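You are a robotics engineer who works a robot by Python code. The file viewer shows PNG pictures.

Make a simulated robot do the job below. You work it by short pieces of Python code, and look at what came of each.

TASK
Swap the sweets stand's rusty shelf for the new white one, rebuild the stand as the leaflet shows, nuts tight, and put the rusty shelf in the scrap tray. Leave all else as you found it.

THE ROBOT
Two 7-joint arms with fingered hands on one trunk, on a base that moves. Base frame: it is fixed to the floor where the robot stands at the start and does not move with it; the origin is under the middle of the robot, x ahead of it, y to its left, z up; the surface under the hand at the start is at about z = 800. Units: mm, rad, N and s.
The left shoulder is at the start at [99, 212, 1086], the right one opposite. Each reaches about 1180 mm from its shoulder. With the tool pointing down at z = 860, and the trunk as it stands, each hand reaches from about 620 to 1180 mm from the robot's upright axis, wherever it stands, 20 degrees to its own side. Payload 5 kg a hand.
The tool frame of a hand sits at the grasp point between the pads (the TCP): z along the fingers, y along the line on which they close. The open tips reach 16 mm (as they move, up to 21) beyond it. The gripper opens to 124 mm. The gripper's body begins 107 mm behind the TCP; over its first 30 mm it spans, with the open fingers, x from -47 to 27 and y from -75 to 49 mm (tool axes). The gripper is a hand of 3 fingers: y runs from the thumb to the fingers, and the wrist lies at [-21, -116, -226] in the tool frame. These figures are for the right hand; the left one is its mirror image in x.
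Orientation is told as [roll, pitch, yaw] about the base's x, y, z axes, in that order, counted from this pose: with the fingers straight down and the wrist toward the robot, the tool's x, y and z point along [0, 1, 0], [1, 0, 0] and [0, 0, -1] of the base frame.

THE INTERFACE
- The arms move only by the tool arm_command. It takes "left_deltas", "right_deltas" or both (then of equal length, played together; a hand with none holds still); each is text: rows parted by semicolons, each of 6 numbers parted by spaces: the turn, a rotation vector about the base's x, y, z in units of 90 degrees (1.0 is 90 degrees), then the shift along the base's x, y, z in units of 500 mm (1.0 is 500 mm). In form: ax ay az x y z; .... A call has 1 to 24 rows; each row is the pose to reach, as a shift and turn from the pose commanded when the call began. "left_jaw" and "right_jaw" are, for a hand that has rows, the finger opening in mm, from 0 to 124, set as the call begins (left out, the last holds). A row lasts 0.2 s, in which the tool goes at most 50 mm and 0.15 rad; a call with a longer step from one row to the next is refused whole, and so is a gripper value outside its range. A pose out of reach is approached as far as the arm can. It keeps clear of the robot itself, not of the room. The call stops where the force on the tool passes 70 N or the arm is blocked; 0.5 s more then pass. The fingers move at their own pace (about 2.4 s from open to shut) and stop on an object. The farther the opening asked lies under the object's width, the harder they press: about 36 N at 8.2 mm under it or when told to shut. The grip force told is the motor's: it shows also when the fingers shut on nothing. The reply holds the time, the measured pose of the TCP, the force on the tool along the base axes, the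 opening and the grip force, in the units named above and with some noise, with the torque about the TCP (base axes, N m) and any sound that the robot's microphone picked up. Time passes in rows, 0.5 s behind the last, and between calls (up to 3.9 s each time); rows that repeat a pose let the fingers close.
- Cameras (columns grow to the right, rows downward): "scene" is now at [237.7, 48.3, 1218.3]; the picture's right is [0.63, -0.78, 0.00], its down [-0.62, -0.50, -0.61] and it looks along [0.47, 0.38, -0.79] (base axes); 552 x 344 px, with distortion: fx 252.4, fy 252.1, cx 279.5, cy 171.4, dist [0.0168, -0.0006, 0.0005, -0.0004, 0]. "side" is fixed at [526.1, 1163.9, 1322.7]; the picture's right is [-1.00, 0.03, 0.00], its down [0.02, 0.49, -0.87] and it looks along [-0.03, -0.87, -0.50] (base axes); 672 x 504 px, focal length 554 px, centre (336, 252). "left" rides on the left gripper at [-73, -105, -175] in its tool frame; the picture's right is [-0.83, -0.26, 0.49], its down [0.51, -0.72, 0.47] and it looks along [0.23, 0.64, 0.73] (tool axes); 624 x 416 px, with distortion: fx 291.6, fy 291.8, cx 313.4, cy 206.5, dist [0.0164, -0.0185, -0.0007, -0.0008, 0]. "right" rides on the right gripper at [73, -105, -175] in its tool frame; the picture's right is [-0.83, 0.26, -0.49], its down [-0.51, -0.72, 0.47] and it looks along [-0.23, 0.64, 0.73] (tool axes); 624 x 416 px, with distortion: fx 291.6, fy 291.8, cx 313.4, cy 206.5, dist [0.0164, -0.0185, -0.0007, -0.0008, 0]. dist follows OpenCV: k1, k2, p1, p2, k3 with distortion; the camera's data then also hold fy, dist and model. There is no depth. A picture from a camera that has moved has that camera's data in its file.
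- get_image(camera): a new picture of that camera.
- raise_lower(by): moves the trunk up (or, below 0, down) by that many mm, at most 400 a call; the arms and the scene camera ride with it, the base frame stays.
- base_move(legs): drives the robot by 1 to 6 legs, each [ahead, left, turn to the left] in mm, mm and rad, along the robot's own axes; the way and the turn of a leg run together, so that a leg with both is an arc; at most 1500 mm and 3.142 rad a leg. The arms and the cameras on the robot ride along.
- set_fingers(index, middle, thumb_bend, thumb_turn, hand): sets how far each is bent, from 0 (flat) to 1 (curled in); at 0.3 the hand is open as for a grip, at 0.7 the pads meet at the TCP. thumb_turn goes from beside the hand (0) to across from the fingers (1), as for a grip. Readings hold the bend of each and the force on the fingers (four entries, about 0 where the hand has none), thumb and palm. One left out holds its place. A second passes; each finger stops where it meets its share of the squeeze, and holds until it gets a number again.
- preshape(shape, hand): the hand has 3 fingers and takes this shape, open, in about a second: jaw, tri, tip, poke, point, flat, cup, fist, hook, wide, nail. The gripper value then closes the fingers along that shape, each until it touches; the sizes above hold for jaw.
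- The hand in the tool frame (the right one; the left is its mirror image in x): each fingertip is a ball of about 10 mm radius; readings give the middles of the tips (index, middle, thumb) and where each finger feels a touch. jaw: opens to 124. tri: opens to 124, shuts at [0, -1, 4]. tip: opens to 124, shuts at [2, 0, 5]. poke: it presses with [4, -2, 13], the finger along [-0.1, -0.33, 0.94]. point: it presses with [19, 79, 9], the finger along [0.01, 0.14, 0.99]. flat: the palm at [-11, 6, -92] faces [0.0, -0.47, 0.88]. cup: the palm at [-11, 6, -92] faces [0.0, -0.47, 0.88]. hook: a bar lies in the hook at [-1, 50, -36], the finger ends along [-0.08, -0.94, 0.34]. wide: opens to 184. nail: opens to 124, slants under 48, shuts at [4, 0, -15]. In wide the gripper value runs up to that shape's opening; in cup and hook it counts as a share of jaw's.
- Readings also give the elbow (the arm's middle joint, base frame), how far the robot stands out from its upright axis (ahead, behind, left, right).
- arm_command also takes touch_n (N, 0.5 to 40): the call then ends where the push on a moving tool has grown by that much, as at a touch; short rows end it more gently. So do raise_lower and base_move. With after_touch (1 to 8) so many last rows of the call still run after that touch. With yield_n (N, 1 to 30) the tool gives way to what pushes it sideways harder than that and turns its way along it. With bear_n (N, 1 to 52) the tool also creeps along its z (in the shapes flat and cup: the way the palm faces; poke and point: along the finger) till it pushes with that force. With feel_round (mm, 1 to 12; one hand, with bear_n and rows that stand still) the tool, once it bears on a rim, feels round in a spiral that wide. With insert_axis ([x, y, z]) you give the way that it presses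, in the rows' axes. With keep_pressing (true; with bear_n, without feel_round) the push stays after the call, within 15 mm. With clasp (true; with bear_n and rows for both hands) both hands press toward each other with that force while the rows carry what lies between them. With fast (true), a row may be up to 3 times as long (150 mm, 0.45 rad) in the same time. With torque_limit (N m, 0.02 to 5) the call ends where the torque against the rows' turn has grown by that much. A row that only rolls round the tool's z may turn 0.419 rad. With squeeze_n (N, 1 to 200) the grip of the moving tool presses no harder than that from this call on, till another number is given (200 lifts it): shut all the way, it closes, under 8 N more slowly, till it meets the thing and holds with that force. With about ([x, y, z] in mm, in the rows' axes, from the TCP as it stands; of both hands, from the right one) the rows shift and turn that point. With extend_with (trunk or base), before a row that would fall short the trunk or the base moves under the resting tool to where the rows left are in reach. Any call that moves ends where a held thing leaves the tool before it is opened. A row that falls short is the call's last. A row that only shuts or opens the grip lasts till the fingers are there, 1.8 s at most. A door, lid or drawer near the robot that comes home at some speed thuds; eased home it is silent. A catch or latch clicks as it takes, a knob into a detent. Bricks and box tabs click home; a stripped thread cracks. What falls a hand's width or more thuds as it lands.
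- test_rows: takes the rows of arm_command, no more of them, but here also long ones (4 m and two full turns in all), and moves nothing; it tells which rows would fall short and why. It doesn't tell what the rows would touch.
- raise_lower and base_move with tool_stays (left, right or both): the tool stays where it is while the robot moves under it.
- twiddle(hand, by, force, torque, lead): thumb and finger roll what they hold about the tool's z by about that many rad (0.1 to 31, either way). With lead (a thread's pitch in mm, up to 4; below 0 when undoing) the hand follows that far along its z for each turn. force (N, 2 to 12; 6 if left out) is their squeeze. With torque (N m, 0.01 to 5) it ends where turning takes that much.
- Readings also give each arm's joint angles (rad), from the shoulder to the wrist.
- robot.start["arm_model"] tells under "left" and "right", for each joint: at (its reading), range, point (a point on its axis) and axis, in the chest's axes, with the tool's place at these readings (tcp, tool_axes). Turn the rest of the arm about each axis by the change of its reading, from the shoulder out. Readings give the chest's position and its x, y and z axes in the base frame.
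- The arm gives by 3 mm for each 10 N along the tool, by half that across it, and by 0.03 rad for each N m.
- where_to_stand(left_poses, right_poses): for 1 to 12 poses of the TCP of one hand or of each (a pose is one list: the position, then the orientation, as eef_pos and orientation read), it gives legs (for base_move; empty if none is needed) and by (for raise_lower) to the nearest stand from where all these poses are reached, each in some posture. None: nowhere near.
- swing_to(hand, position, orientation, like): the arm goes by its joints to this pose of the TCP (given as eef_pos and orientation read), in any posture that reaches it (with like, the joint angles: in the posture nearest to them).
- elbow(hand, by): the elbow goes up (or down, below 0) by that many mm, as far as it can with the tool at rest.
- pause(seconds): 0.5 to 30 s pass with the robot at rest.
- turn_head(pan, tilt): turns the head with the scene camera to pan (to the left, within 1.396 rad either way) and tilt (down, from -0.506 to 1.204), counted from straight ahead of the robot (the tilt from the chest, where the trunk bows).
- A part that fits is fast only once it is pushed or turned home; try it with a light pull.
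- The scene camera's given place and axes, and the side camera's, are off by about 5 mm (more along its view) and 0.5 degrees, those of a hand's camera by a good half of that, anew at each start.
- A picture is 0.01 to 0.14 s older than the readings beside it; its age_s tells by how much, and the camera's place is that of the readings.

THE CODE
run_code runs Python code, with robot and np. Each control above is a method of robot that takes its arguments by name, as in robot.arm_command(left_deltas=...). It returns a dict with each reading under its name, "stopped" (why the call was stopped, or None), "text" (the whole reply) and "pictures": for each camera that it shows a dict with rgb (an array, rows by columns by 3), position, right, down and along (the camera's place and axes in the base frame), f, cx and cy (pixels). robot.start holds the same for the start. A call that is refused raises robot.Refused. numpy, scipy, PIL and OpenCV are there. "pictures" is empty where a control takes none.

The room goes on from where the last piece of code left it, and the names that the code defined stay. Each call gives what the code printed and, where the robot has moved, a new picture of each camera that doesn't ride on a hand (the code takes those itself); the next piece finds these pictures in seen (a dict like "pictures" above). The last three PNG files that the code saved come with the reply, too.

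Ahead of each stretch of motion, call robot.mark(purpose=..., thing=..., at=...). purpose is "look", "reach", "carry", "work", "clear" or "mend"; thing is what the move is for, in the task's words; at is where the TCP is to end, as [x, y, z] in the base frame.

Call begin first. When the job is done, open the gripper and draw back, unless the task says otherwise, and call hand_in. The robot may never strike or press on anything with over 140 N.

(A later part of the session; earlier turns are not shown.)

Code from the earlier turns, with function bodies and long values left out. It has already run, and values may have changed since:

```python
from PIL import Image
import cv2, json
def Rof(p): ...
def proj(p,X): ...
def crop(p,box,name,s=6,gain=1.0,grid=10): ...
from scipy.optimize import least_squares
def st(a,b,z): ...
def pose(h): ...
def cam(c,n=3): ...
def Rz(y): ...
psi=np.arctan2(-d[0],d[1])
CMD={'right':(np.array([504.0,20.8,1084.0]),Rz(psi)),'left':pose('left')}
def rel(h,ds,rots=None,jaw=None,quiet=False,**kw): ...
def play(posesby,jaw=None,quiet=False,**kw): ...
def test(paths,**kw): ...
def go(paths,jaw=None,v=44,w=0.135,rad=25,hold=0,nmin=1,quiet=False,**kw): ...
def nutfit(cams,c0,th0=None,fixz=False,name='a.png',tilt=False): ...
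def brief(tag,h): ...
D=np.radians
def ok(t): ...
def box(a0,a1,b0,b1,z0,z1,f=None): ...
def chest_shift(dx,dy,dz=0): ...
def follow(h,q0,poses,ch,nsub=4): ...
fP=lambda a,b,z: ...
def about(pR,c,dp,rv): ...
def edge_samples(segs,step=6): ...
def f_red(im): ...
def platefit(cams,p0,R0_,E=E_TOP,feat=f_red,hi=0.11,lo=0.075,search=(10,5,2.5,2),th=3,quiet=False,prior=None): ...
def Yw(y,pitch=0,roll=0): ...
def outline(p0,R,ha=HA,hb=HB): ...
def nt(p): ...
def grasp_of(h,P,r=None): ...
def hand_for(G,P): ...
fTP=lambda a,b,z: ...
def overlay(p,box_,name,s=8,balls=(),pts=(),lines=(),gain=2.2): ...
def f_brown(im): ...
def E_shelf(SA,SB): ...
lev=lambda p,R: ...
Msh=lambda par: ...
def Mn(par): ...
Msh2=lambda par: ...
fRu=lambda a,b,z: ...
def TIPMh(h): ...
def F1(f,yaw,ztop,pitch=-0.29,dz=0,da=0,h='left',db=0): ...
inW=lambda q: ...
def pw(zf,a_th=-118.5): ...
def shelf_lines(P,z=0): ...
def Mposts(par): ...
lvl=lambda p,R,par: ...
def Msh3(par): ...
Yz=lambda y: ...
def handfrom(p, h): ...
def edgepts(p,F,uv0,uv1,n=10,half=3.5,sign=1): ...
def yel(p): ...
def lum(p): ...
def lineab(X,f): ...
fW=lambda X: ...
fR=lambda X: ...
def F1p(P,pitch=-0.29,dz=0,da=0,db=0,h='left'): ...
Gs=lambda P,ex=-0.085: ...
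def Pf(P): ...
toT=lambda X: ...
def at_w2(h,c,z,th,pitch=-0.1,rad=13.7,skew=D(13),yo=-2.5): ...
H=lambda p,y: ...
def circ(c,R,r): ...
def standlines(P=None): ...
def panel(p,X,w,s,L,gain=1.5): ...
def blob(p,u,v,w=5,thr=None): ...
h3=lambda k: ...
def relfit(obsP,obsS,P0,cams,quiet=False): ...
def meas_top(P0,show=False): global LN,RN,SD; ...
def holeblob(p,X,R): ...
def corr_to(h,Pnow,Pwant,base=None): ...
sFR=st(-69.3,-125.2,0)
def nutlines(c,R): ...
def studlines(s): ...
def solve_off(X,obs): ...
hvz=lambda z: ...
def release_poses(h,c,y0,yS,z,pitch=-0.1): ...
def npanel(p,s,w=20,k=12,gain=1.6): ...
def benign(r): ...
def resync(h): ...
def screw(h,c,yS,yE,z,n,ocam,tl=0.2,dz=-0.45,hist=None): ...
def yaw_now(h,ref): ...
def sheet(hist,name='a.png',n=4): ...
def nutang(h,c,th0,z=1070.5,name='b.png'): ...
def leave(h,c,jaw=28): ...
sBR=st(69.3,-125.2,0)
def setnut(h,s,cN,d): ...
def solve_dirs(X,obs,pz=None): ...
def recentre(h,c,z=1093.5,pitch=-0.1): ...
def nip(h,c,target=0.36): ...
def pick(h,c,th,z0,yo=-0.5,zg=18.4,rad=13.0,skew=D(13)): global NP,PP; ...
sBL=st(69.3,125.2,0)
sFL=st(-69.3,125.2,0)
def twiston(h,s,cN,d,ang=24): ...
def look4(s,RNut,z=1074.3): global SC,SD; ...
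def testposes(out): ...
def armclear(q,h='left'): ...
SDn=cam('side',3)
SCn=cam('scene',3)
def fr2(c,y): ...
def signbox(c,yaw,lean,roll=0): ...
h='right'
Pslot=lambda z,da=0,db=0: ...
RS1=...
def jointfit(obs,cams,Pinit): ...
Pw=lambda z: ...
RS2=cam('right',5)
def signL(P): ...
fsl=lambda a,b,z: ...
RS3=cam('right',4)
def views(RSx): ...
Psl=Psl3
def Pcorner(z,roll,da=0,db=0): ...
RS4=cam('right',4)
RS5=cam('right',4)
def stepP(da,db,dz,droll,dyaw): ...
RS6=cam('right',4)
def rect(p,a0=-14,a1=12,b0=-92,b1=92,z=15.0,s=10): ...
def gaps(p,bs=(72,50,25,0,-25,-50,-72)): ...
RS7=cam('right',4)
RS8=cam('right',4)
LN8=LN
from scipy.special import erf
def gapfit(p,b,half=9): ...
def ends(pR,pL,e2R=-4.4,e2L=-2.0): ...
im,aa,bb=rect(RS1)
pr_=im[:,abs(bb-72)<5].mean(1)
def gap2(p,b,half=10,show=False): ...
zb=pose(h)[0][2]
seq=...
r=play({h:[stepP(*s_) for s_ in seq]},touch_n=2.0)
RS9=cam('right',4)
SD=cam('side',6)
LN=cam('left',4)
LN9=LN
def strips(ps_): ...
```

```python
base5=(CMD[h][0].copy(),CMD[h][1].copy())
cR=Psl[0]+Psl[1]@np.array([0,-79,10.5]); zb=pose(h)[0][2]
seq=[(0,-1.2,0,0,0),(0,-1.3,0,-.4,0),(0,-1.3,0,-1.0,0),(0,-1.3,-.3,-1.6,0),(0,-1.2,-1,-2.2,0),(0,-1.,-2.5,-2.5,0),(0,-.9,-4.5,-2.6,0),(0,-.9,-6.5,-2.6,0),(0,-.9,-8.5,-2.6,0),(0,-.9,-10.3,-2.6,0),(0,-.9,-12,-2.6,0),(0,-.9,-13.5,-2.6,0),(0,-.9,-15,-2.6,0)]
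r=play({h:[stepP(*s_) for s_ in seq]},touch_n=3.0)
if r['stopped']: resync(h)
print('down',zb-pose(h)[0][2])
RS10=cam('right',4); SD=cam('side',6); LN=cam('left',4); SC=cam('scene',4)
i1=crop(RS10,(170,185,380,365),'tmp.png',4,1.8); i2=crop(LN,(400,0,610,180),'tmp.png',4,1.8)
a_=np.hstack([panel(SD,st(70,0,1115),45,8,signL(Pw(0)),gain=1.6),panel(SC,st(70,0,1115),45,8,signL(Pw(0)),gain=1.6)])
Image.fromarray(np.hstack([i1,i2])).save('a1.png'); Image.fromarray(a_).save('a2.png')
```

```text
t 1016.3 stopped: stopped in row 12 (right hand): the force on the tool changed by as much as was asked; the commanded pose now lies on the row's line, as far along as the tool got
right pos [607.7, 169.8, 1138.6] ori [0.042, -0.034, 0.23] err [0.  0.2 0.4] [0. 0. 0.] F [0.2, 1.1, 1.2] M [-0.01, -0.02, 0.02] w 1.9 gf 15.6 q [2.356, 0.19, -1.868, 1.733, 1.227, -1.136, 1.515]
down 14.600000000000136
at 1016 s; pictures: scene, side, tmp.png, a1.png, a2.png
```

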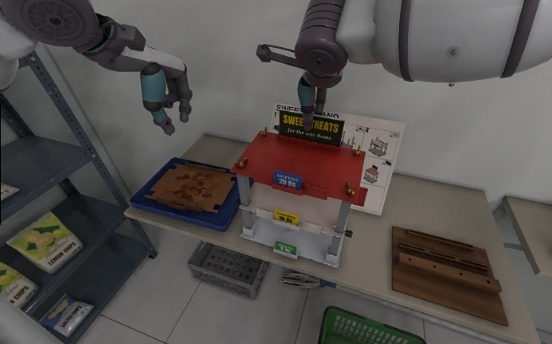

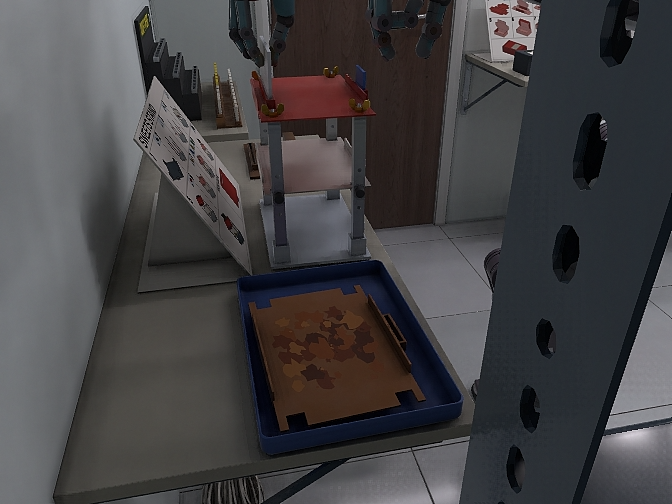

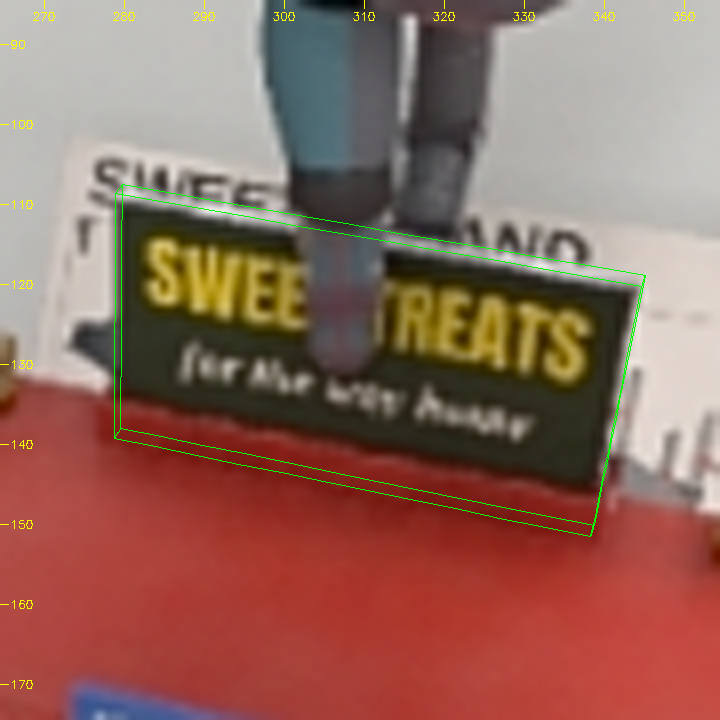

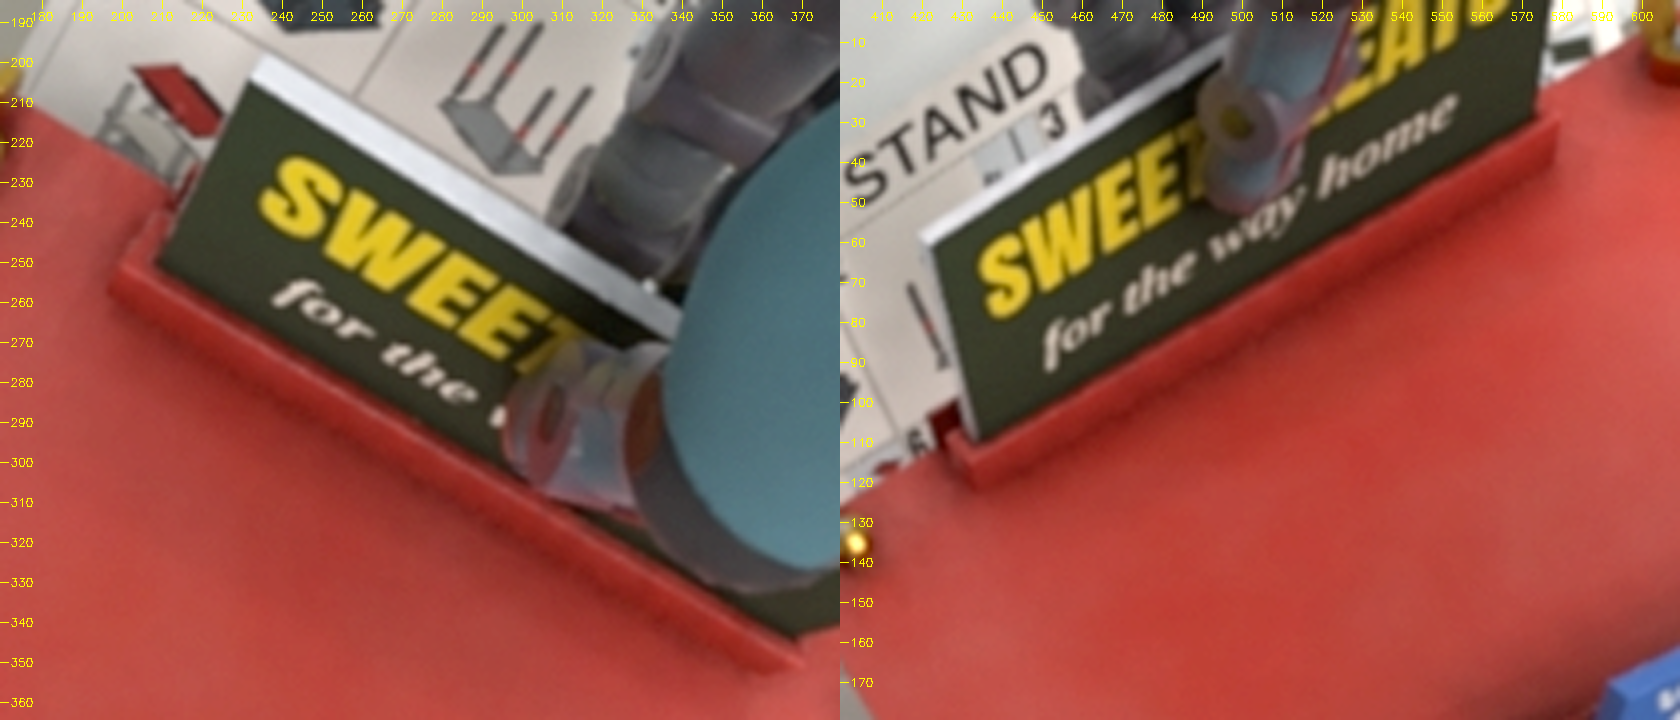

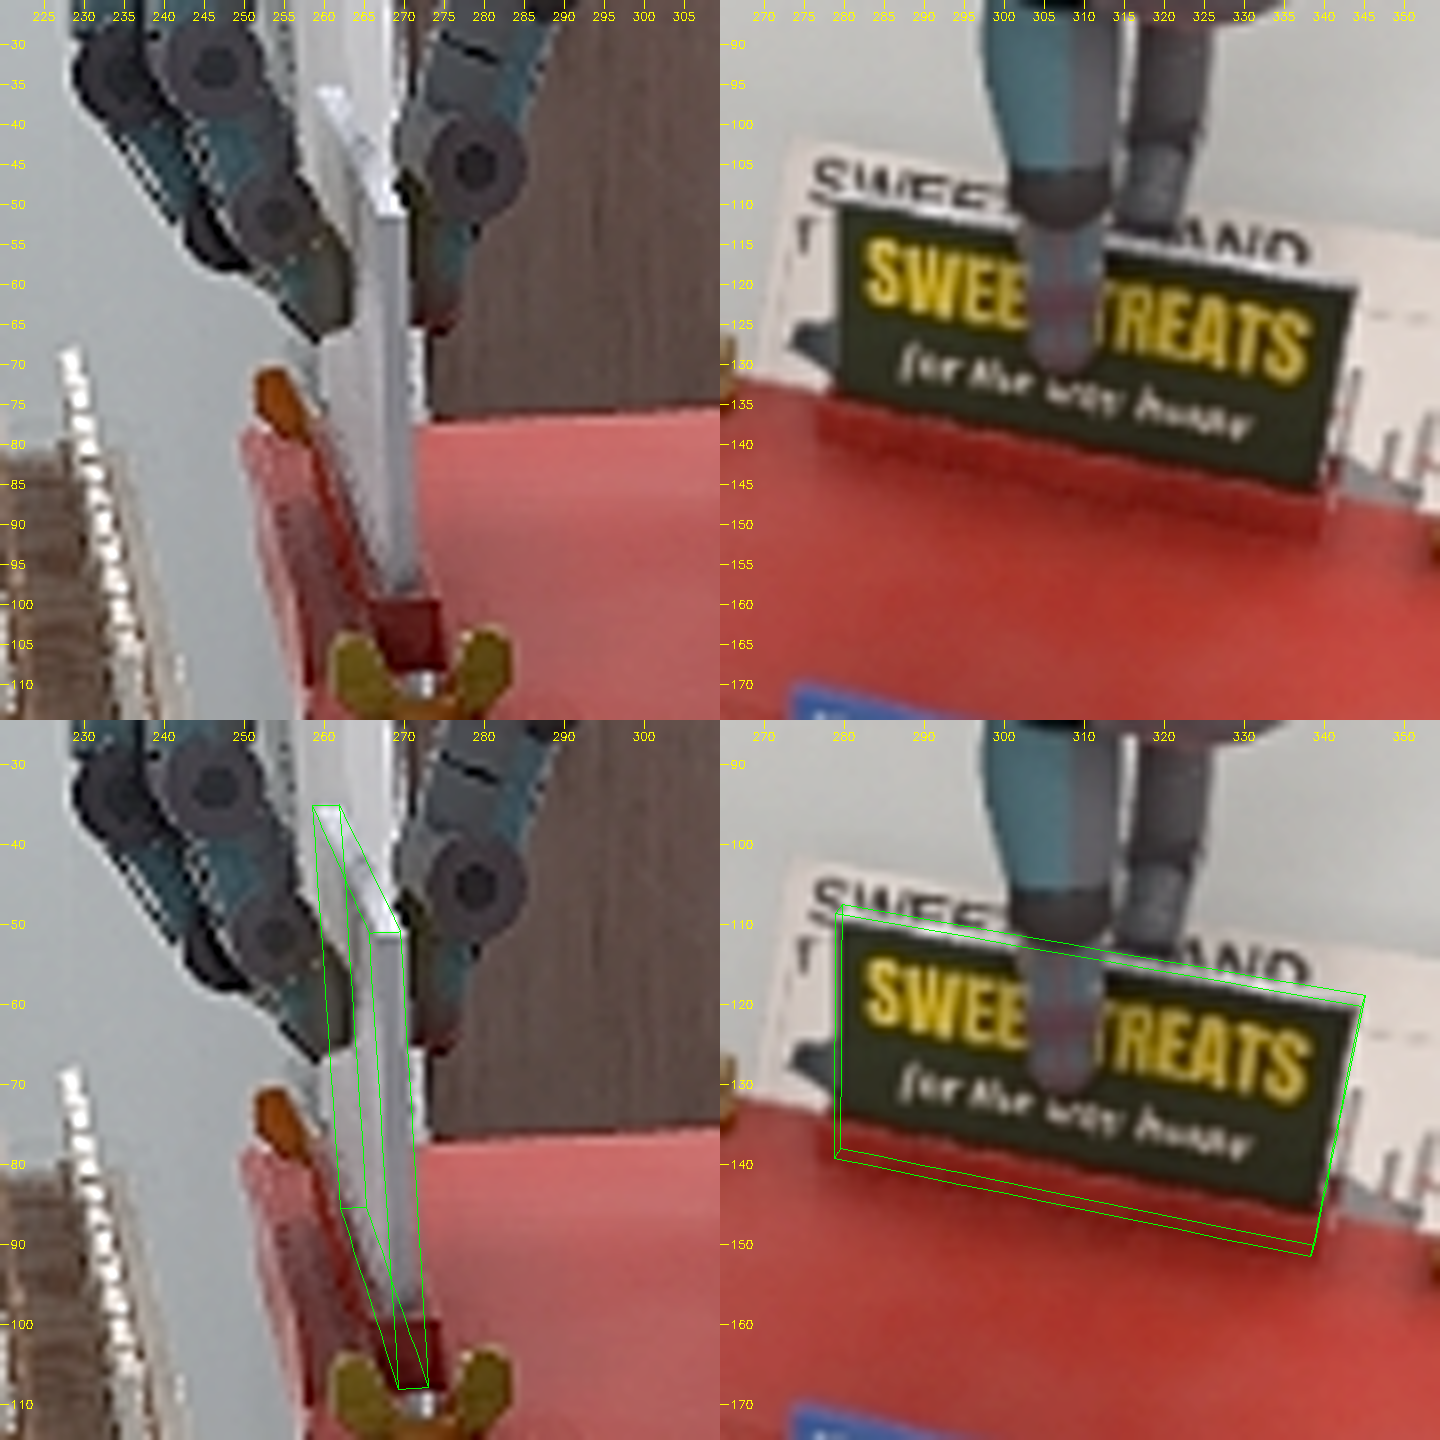

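```python
endR=(np.array([400.,-150,1215]),Rz(0.25)); endL=(np.array([350.,420,1205]),Rz(0.0))
p0,R0=CMD[h]
robot.mark(purpose='clear',thing='sign',at=[float(x) for x in endR[0]])
r=rel(h,[[0,0,0],[0,0,0],[0,0,4],[0,0,16],[0,0,36],[0,0,56]],jaw=40,quiet=True); brief('let go',h)
if r['stopped']: resync(h)
if benign(r):
    P={'right':[(p0+[-15,-10,85],R0),endR],'left':[endL]}
    if ok(test(P)):
        r=go(P,jaw={'right':100,'left':100},rad=40)
RN=cam('right',5); LN=cam('left',5); SD=cam('side',5); SC=cam('scene',5)
a_=crop(SC,(120,85,420,285),'tmp.png',5,1.5,grid=0); b_=crop(SD,(200,20,480,470),'tmp.png',3,1.6,grid=0)
c_=np.hstack([crop(LN,(0,0,624,416),'tmp.png',1.5,1.5,grid=0),crop(RN,(0,0,624,416),'tmp.png',1.5,1.5,grid=0)])
Image.fromarray(a_).save('a1.png');Image.fromarray(b_).save('a2.png');Image.fromarray(c_).save('a3.png')
```

```text
let go t 1019.4 stop None z 1195.2 err [-0.2 -1.5  1.1] F [0.0, 0.7, 1.5] Mz -0.01 w 39.0 touch None ff [0.  0.  0.1] []
['every row is in reach']
t 1022.4 stopped: None
left pos [350.1, 418.8, 1202.7] ori [-0.002, 0.003, 0.003] err [ 0.1 -1.2 -2.3] [-0.002  0.003  0.003] F [0.5, 0.7, -0.3] M [0.03, 0.01, -0.03] w 101.2 gf 0.1 q [2.553, 1.813, -1.691, 2.335, 1.484, -1.426, 0.492]
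right pos [399.8, -151.2, 1214.9] ori [0.0, 0.003, 0.247] err [-0.2 -1.2 -0.1] [-0.001  0.003 -0.003] F [0.7, 0.4, -0.1] M [0.01, -0.04, 0.01] w 101.6 gf 0.1 q [2.625, 0.958, -1.805, 2.503, 1.415, -1.314, 1.391]
at 1022 s; pictures: scene, side, a1.png, a2.png, a3.png
```

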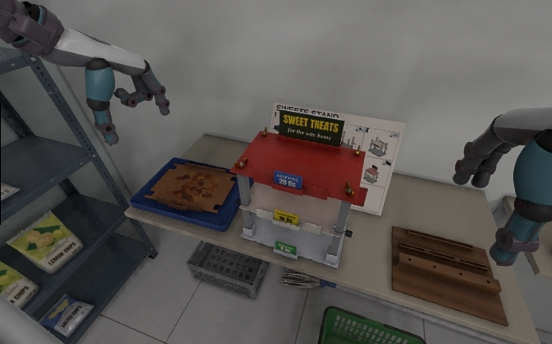

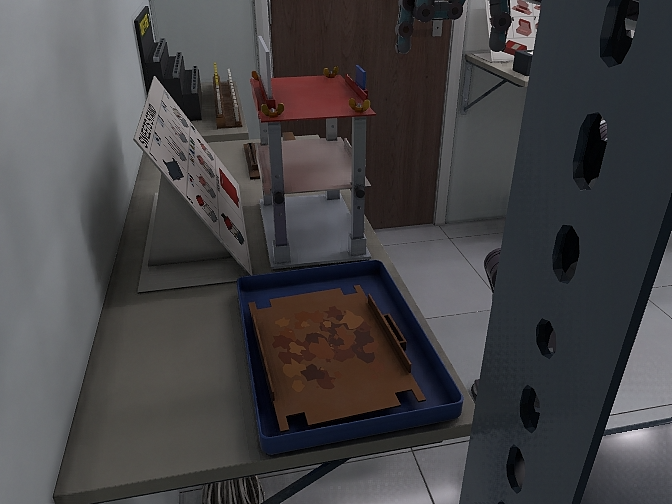

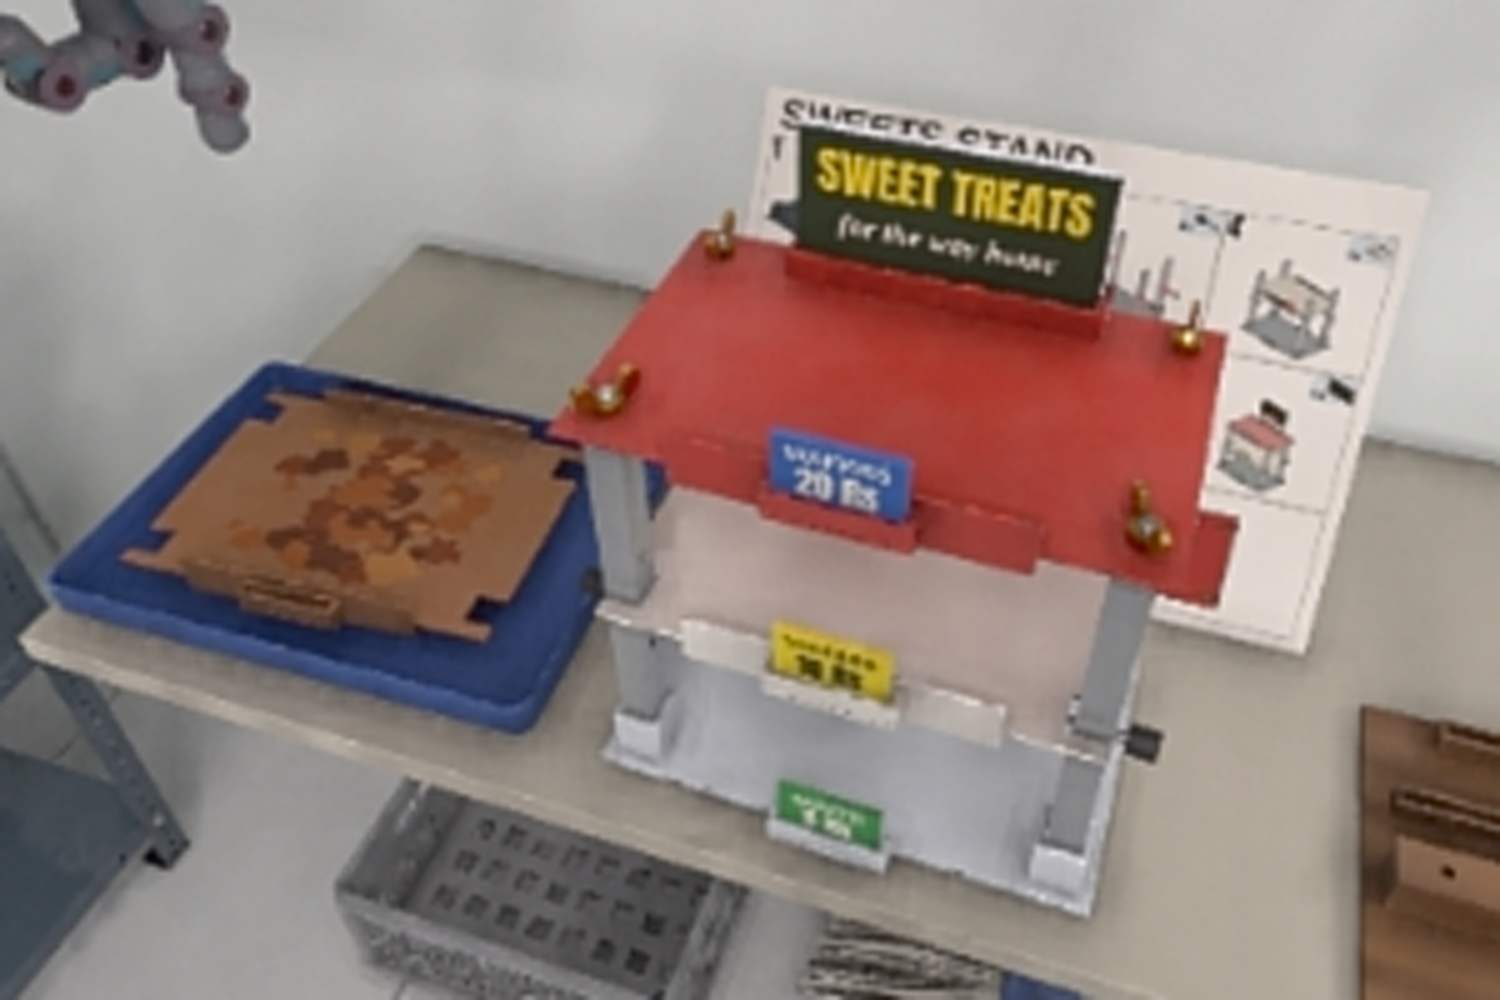

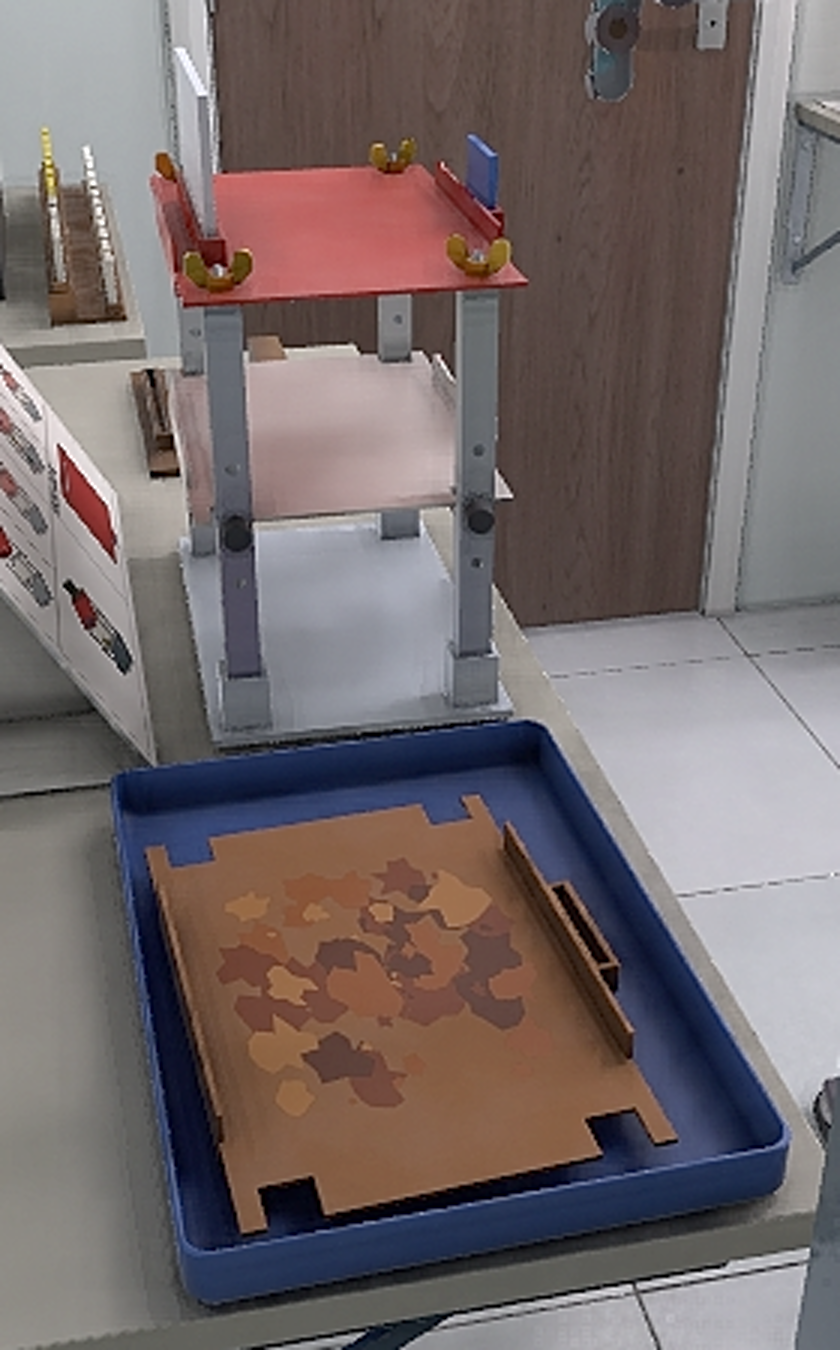

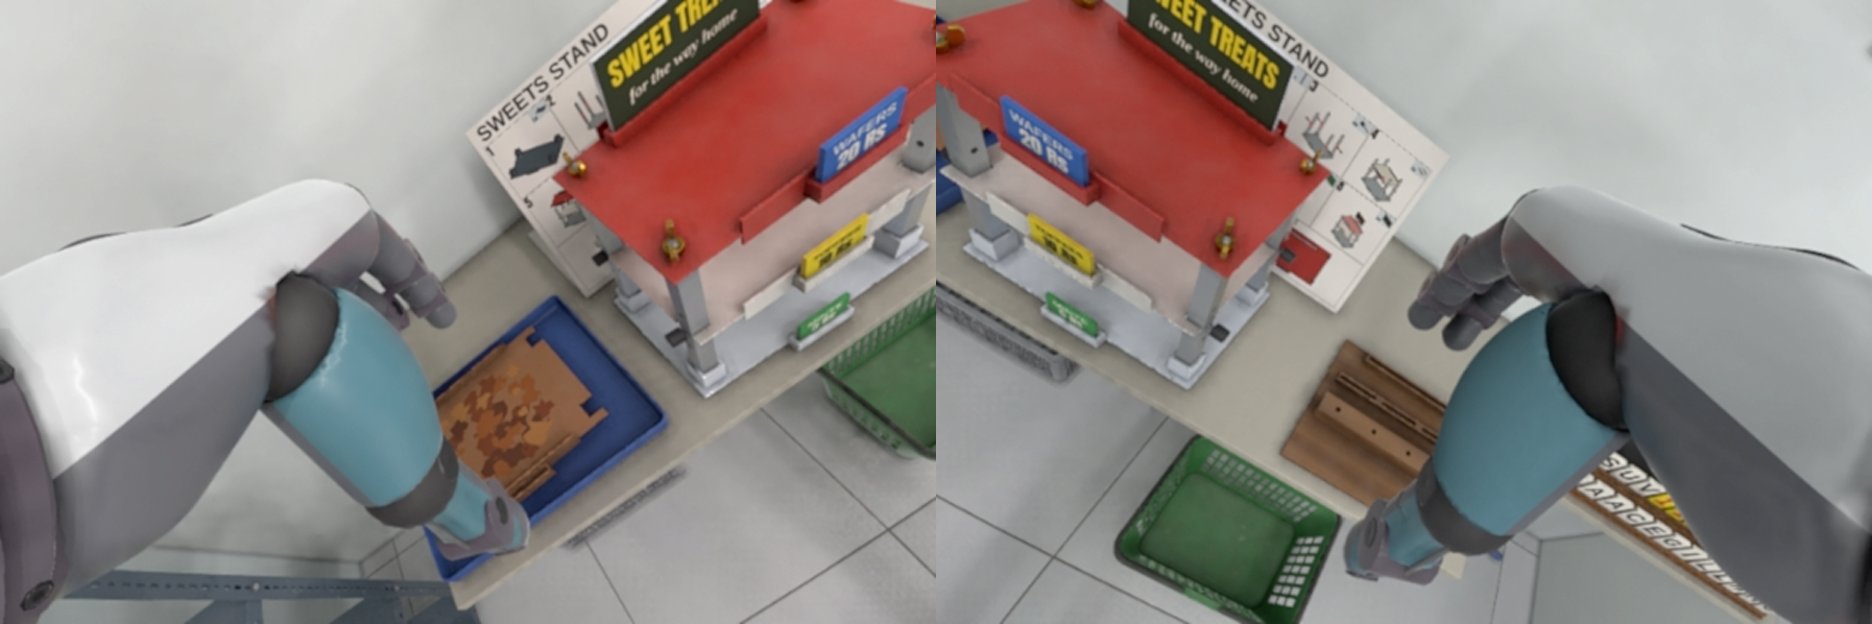

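```python
S0=robot.start['pictures']; print(list(S0))
i1=crop(S0['side'],(235,25,395,280),'tmp.png',4,1.6,grid=0); i2=crop(SD,(235,25,395,280),'tmp.png',4,1.6,grid=0)
for s_,nm,th,cs_ in ((sFR,'FR',27,[RN]),(sBR,'BR',0,[RN]),(sBL,'BL',0,[LN]),(sFL,'FL',145,[LN])):
    print(nm,end=' '); nutfit(cs_,np.r_[s_[:2],1070.5],psi+D(th),fixz=True,name=None)
    print(nm,end=' '); nutfit(cs_+[SD],np.r_[s_[:2],1070.5],psi+D(th),fixz=False,name=None)
j=[crop(S0[c],(0,0,S0[c]['rgb'].shape[1],S0[c]['rgb'].shape[0]),'tmp.png',1.5,1.6,grid=0) for c in S0 if c!='side']
H=max(x.shape[0] for x in j); j=[np.pad(x,((0,H-x.shape[0]),(0,0),(0,0))) for x in j]
k1=crop(RN,(100,60,330,280),'tmp.png',4,1.6,grid=0); k2=crop(LN,(330,60,560,280),'tmp.png',4,1.6,grid=0)
Image.fromarray(np.hstack([i1,i2])).save('a1.png'); Image.fromarray(np.hstack(j)).save('a2.png'); Image.fromarray(np.hstack([k2,k1])).save('a3.png')
```

```text
['scene', 'right', 'left', 'side']
FR nut [ 492.1   22.6 1070.5] ab [ -68.3 -124.  1070.5] wing deg rel stand 26.1 score -2.18 
FR nut [ 492.5   22.6 1070.7] ab [ -67.9 -124.1 1070.7] wing deg rel stand 28.5 score -5.13 
BR nut [ 629.5   42.8 1070.5] ab [  70.6 -124.5 1070.5] wing deg rel stand 5.3 score -0.62 
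BR nut [ 630.6   43.3 1069.7] ab [  71.7 -124.2 1069.7] wing deg rel stand 4.8 score 2.28 
BL nut [ 594.5  287.2 1070.5] ab [  72.3  122.4 1070.5] wing deg rel stand 178.5 score -1.07 
BL nut [ 592.2  288.  1069.6] ab [  70.2  123.5 1069.6] wing deg rel stand 176.6 score -4.55 
FL nut [ 456.8  267.  1070.5] ab [ -66.9  122.9 1070.5] wing deg rel stand 144.5 score -2.49 
FL nut [ 453.9  267.9 1070.2] ab [ -69.5  124.3 1070.2] wing deg rel stand 144.3 score -5.35
at 1022 s; pictures: tmp.png, a1.png, a3.png
```

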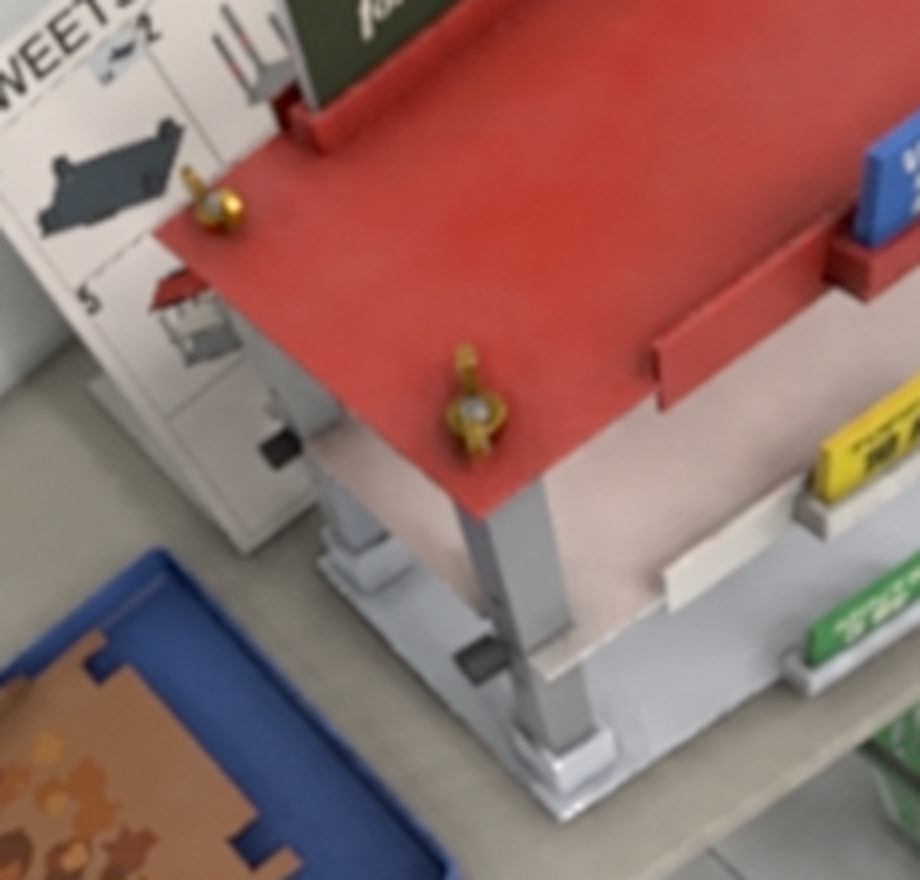

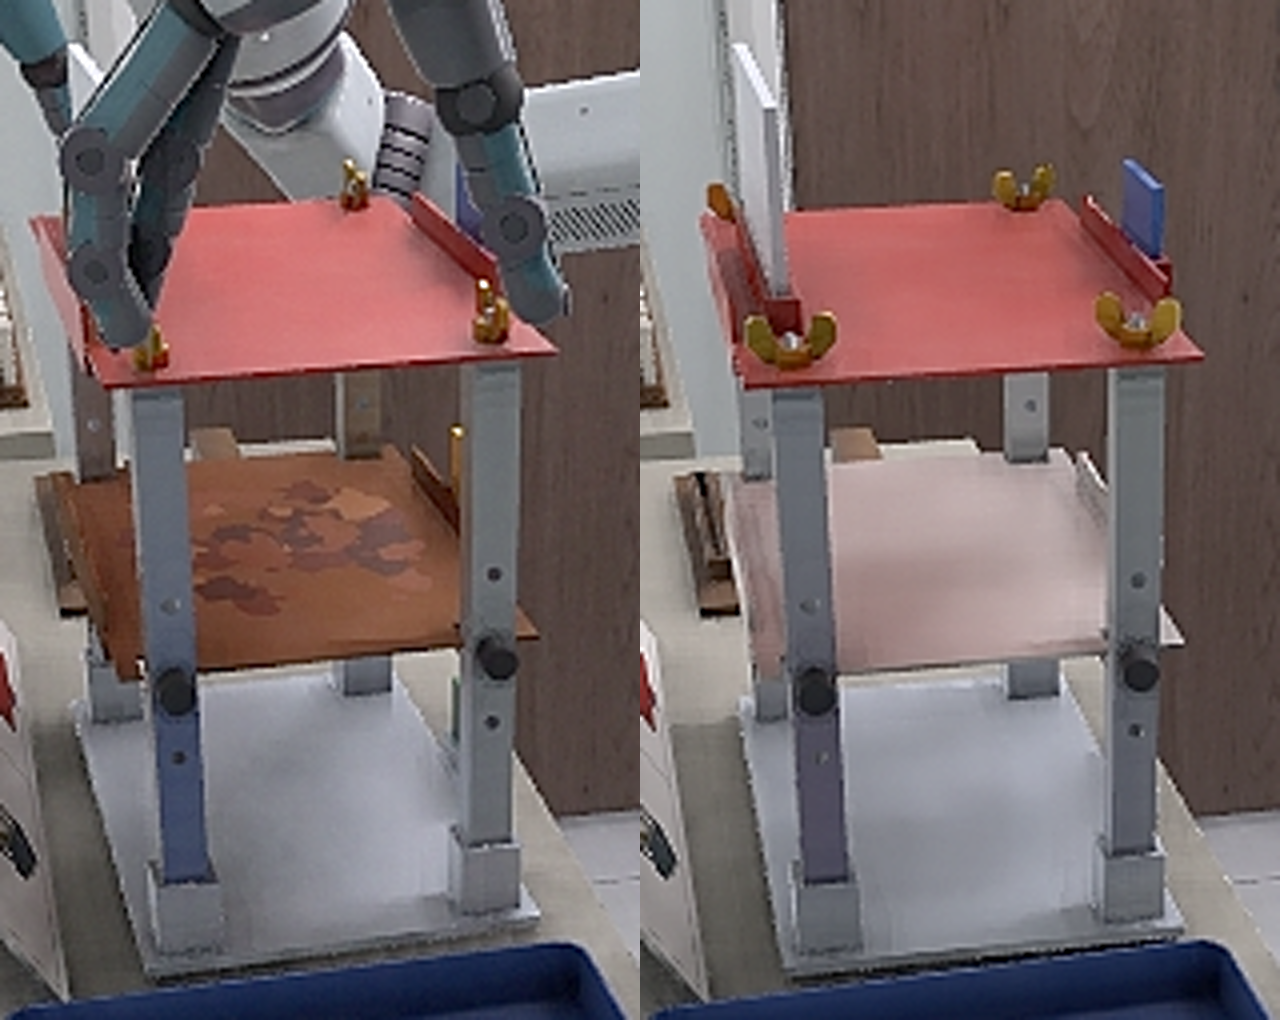

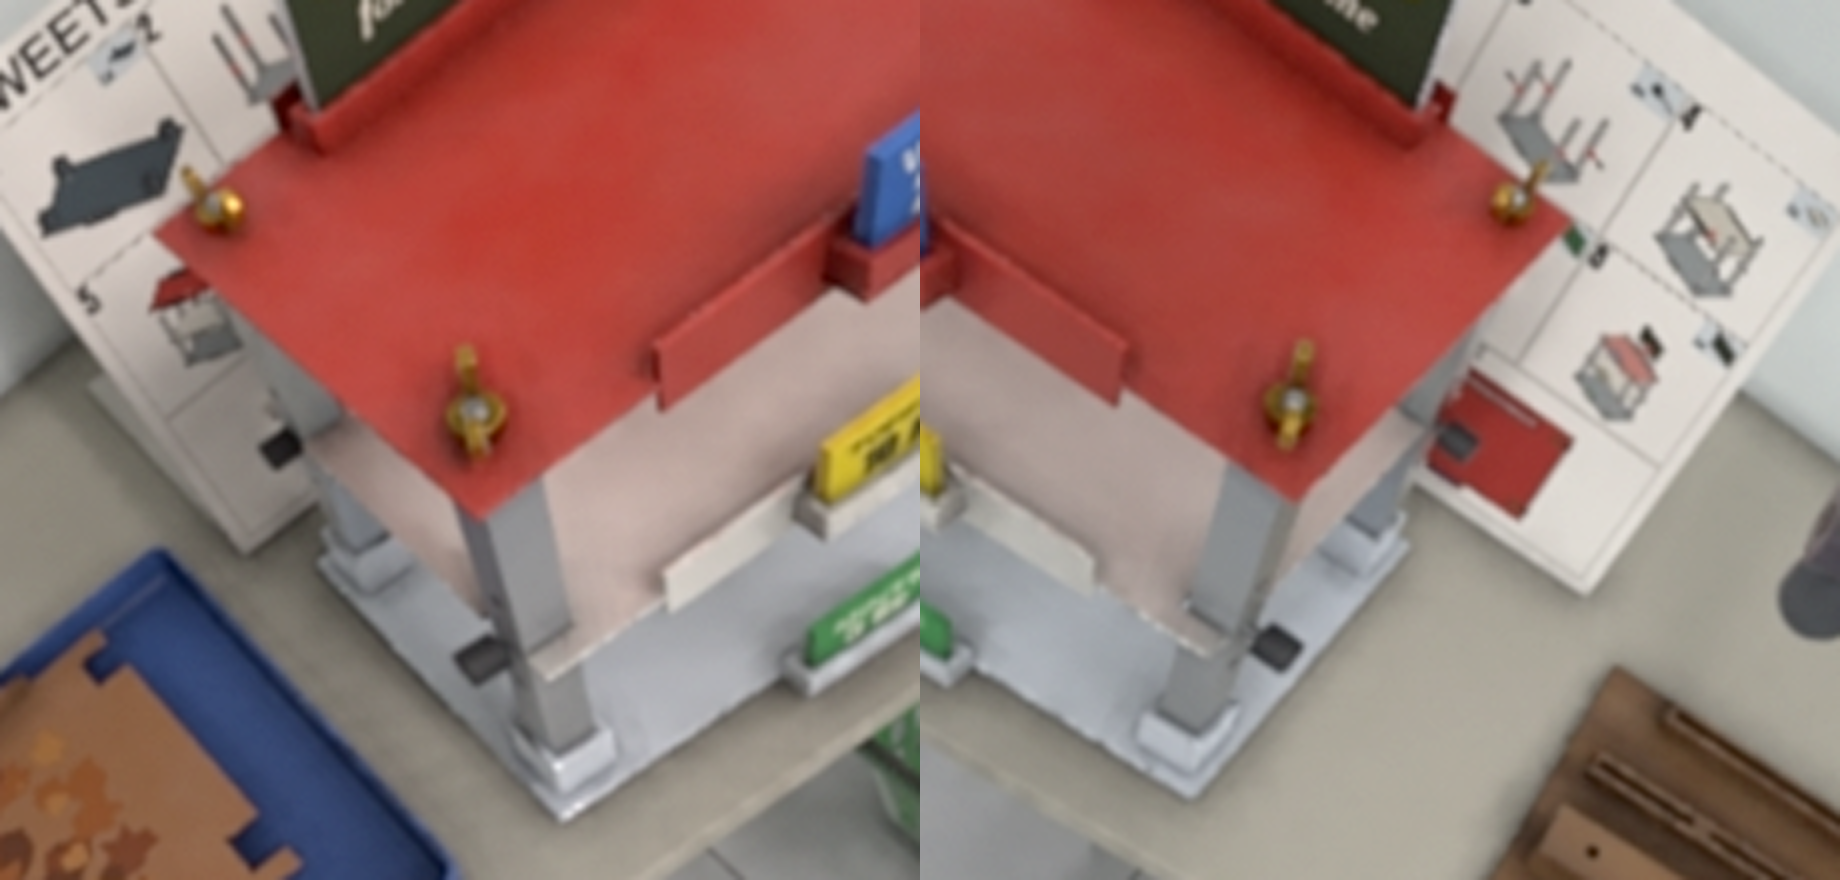

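```python
names=['s0','s1','s2','s3','s6','s8','sN','SCn','SC','R3','R4','R5','R6','R7','R8','R9','R10','R11','R12','R13','R14','RN']
X=st(-69.3,-143,930); tiles=[]
for n_ in names:
    p=globals()[n_]; c_=(X-p['position'])@Rof(p).T
    if c_[2]<50: continue
    u,v=proj(p,X)[0]; H,W=p['rgb'].shape[:2]; w=int(45*p['f']/np.linalg.norm(c_)*1.1)
    if not(w<u<W-w and w<v<H-w): continue
    im=crop(p,(int(u)-w,int(v)-w,int(u)+w,int(v)+w),'tmp.png',300/(2*w),1.7,grid=0); im=cv2.resize(im,(300,300)); cv2.putText(im,n_,(4,16),0,.6,(255,255,0),1); tiles.append(im)
while len(tiles)%6: tiles.append(np.zeros((300,300,3),np.uint8))
Image.fromarray(np.vstack([np.hstack(tiles[i:i+6]) for i in range(0,len(tiles),6)])).save('a1.png')
```

```text
at 1022 s; pictures: tmp.png, a1.png
```

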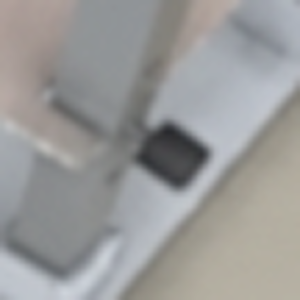

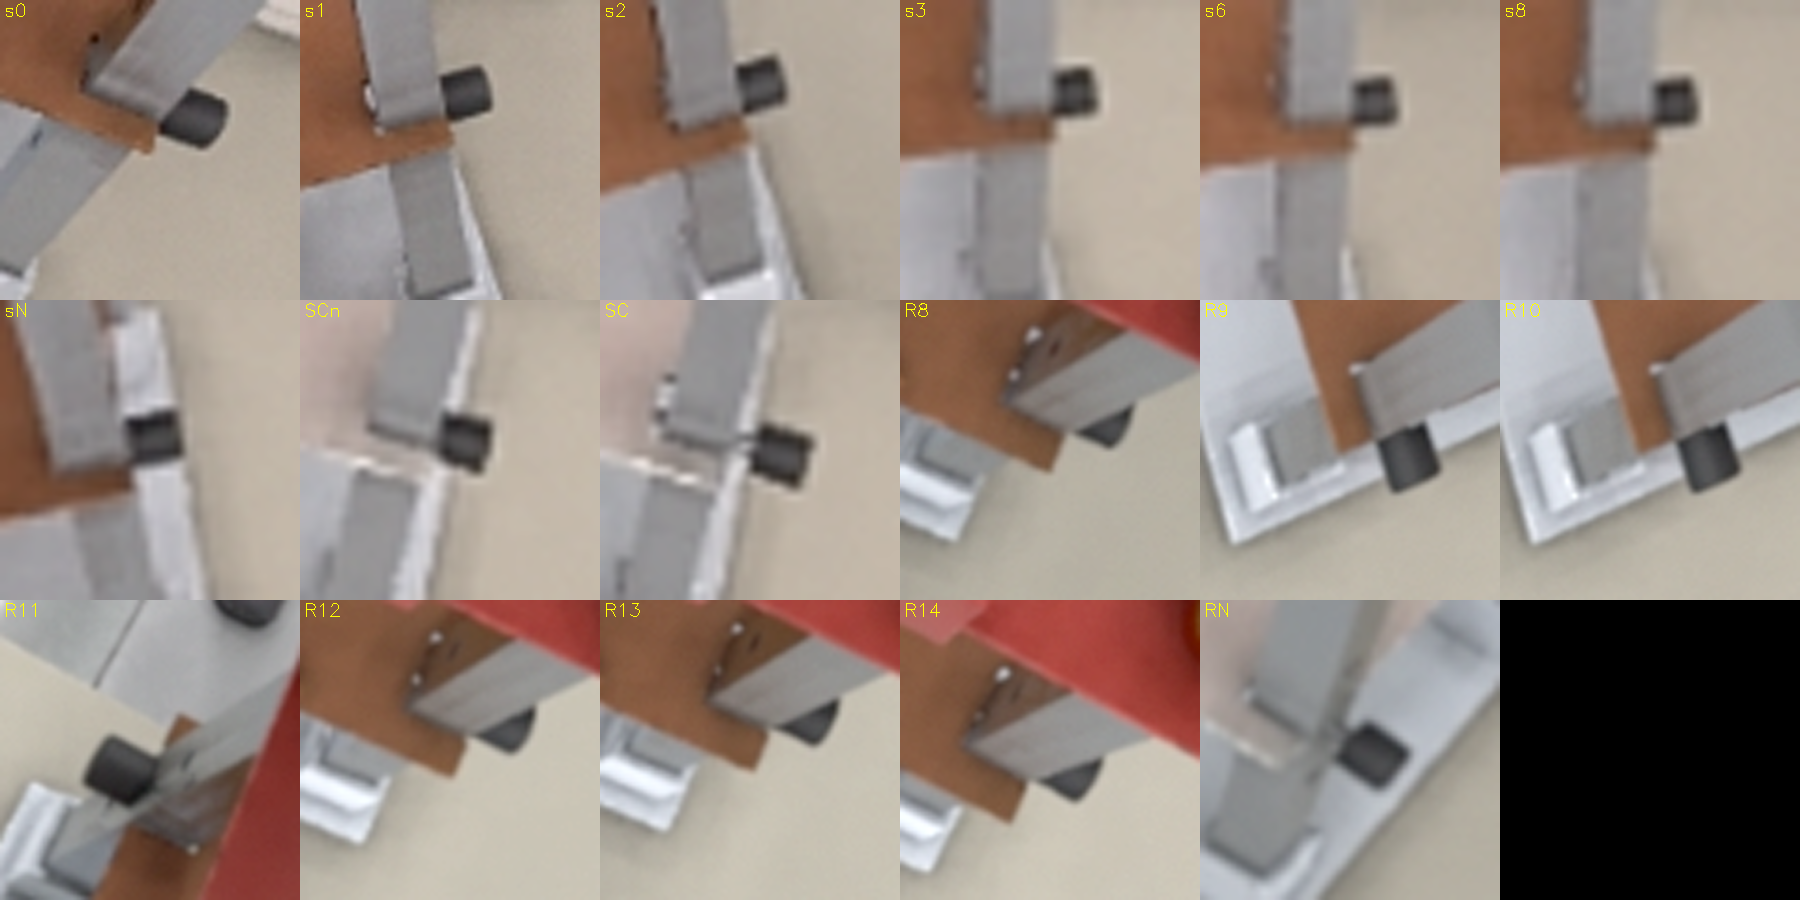

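```python
RN=cam('right',8); LN=cam('left',8); SD=cam('side',8); SC=cam('scene',8)
def pinL(a,sg,out=0,z=930,r=7.3,L=14):
    t=np.linspace(0,2*np.pi,17); b0=135.2+out
    Ls=[[st(a+r*np.cos(x),sg*b,z+r*np.sin(x)) for x in t] for b in (b0,b0+L)]
    return Ls+box(a-10,a+10,sg*115.2,sg*135.2,z-25,z+40)
def pinpanel(p,a,sg,out=0,z=930,W=38,S=400,nm=''):
    X=st(a,sg*138,z); d=np.linalg.norm(X-p['position']); u,v=proj(p,X)[0]; w=int(W*p['f']/d); b=(int(u)-w,int(v)-w,int(u)+w,int(v)+w); k=max(int(S/(2*w)),1)
    i1=cv2.resize(crop(p,b,'tmp.png',k,1.8,grid=5),(S,S)); i2=cv2.resize(overlay(p,b,'tmp.png',k,lines=pinL(a,sg,out,z),gain=1.8),(S,S)); cv2.putText(i1,nm,(30,S-10),0,.7,(255,255,0),2)
    return np.vstack([i1,i2])
Image.fromarray(np.hstack([pinpanel(SCn,-69.3,-1,nm='FR old'),pinpanel(SC,-69.3,-1,nm='FR'),pinpanel(RN,-69.3,-1,nm='FR'),pinpanel(RN,69.3,-1,nm='BR')])).save('b1.png')
Image.fromarray(np.hstack([pinpanel(SCn,-69.3,1,nm='FL old'),pinpanel(SC,-69.3,1,nm='FL'),pinpanel(LN,-69.3,1,nm='FL'),pinpanel(LN,69.3,1,nm='BL')])).save('b2.png')
Image.fromarray(np.hstack([pinpanel(SDn,-69.3,1,nm='FL old'),pinpanel(SD,-69.3,1,nm='FL'),pinpanel(SDn,69.3,1,nm='BL old'),pinpanel(SD,69.3,1,nm='BL')])).save('b3.png')
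for n_ in ('b1','b2','b3'): Image.open(n_+'.png').save(n_+'x.png')
```

```text
at 1022 s; pictures: b1x.png, b2x.png, b3x.png
```

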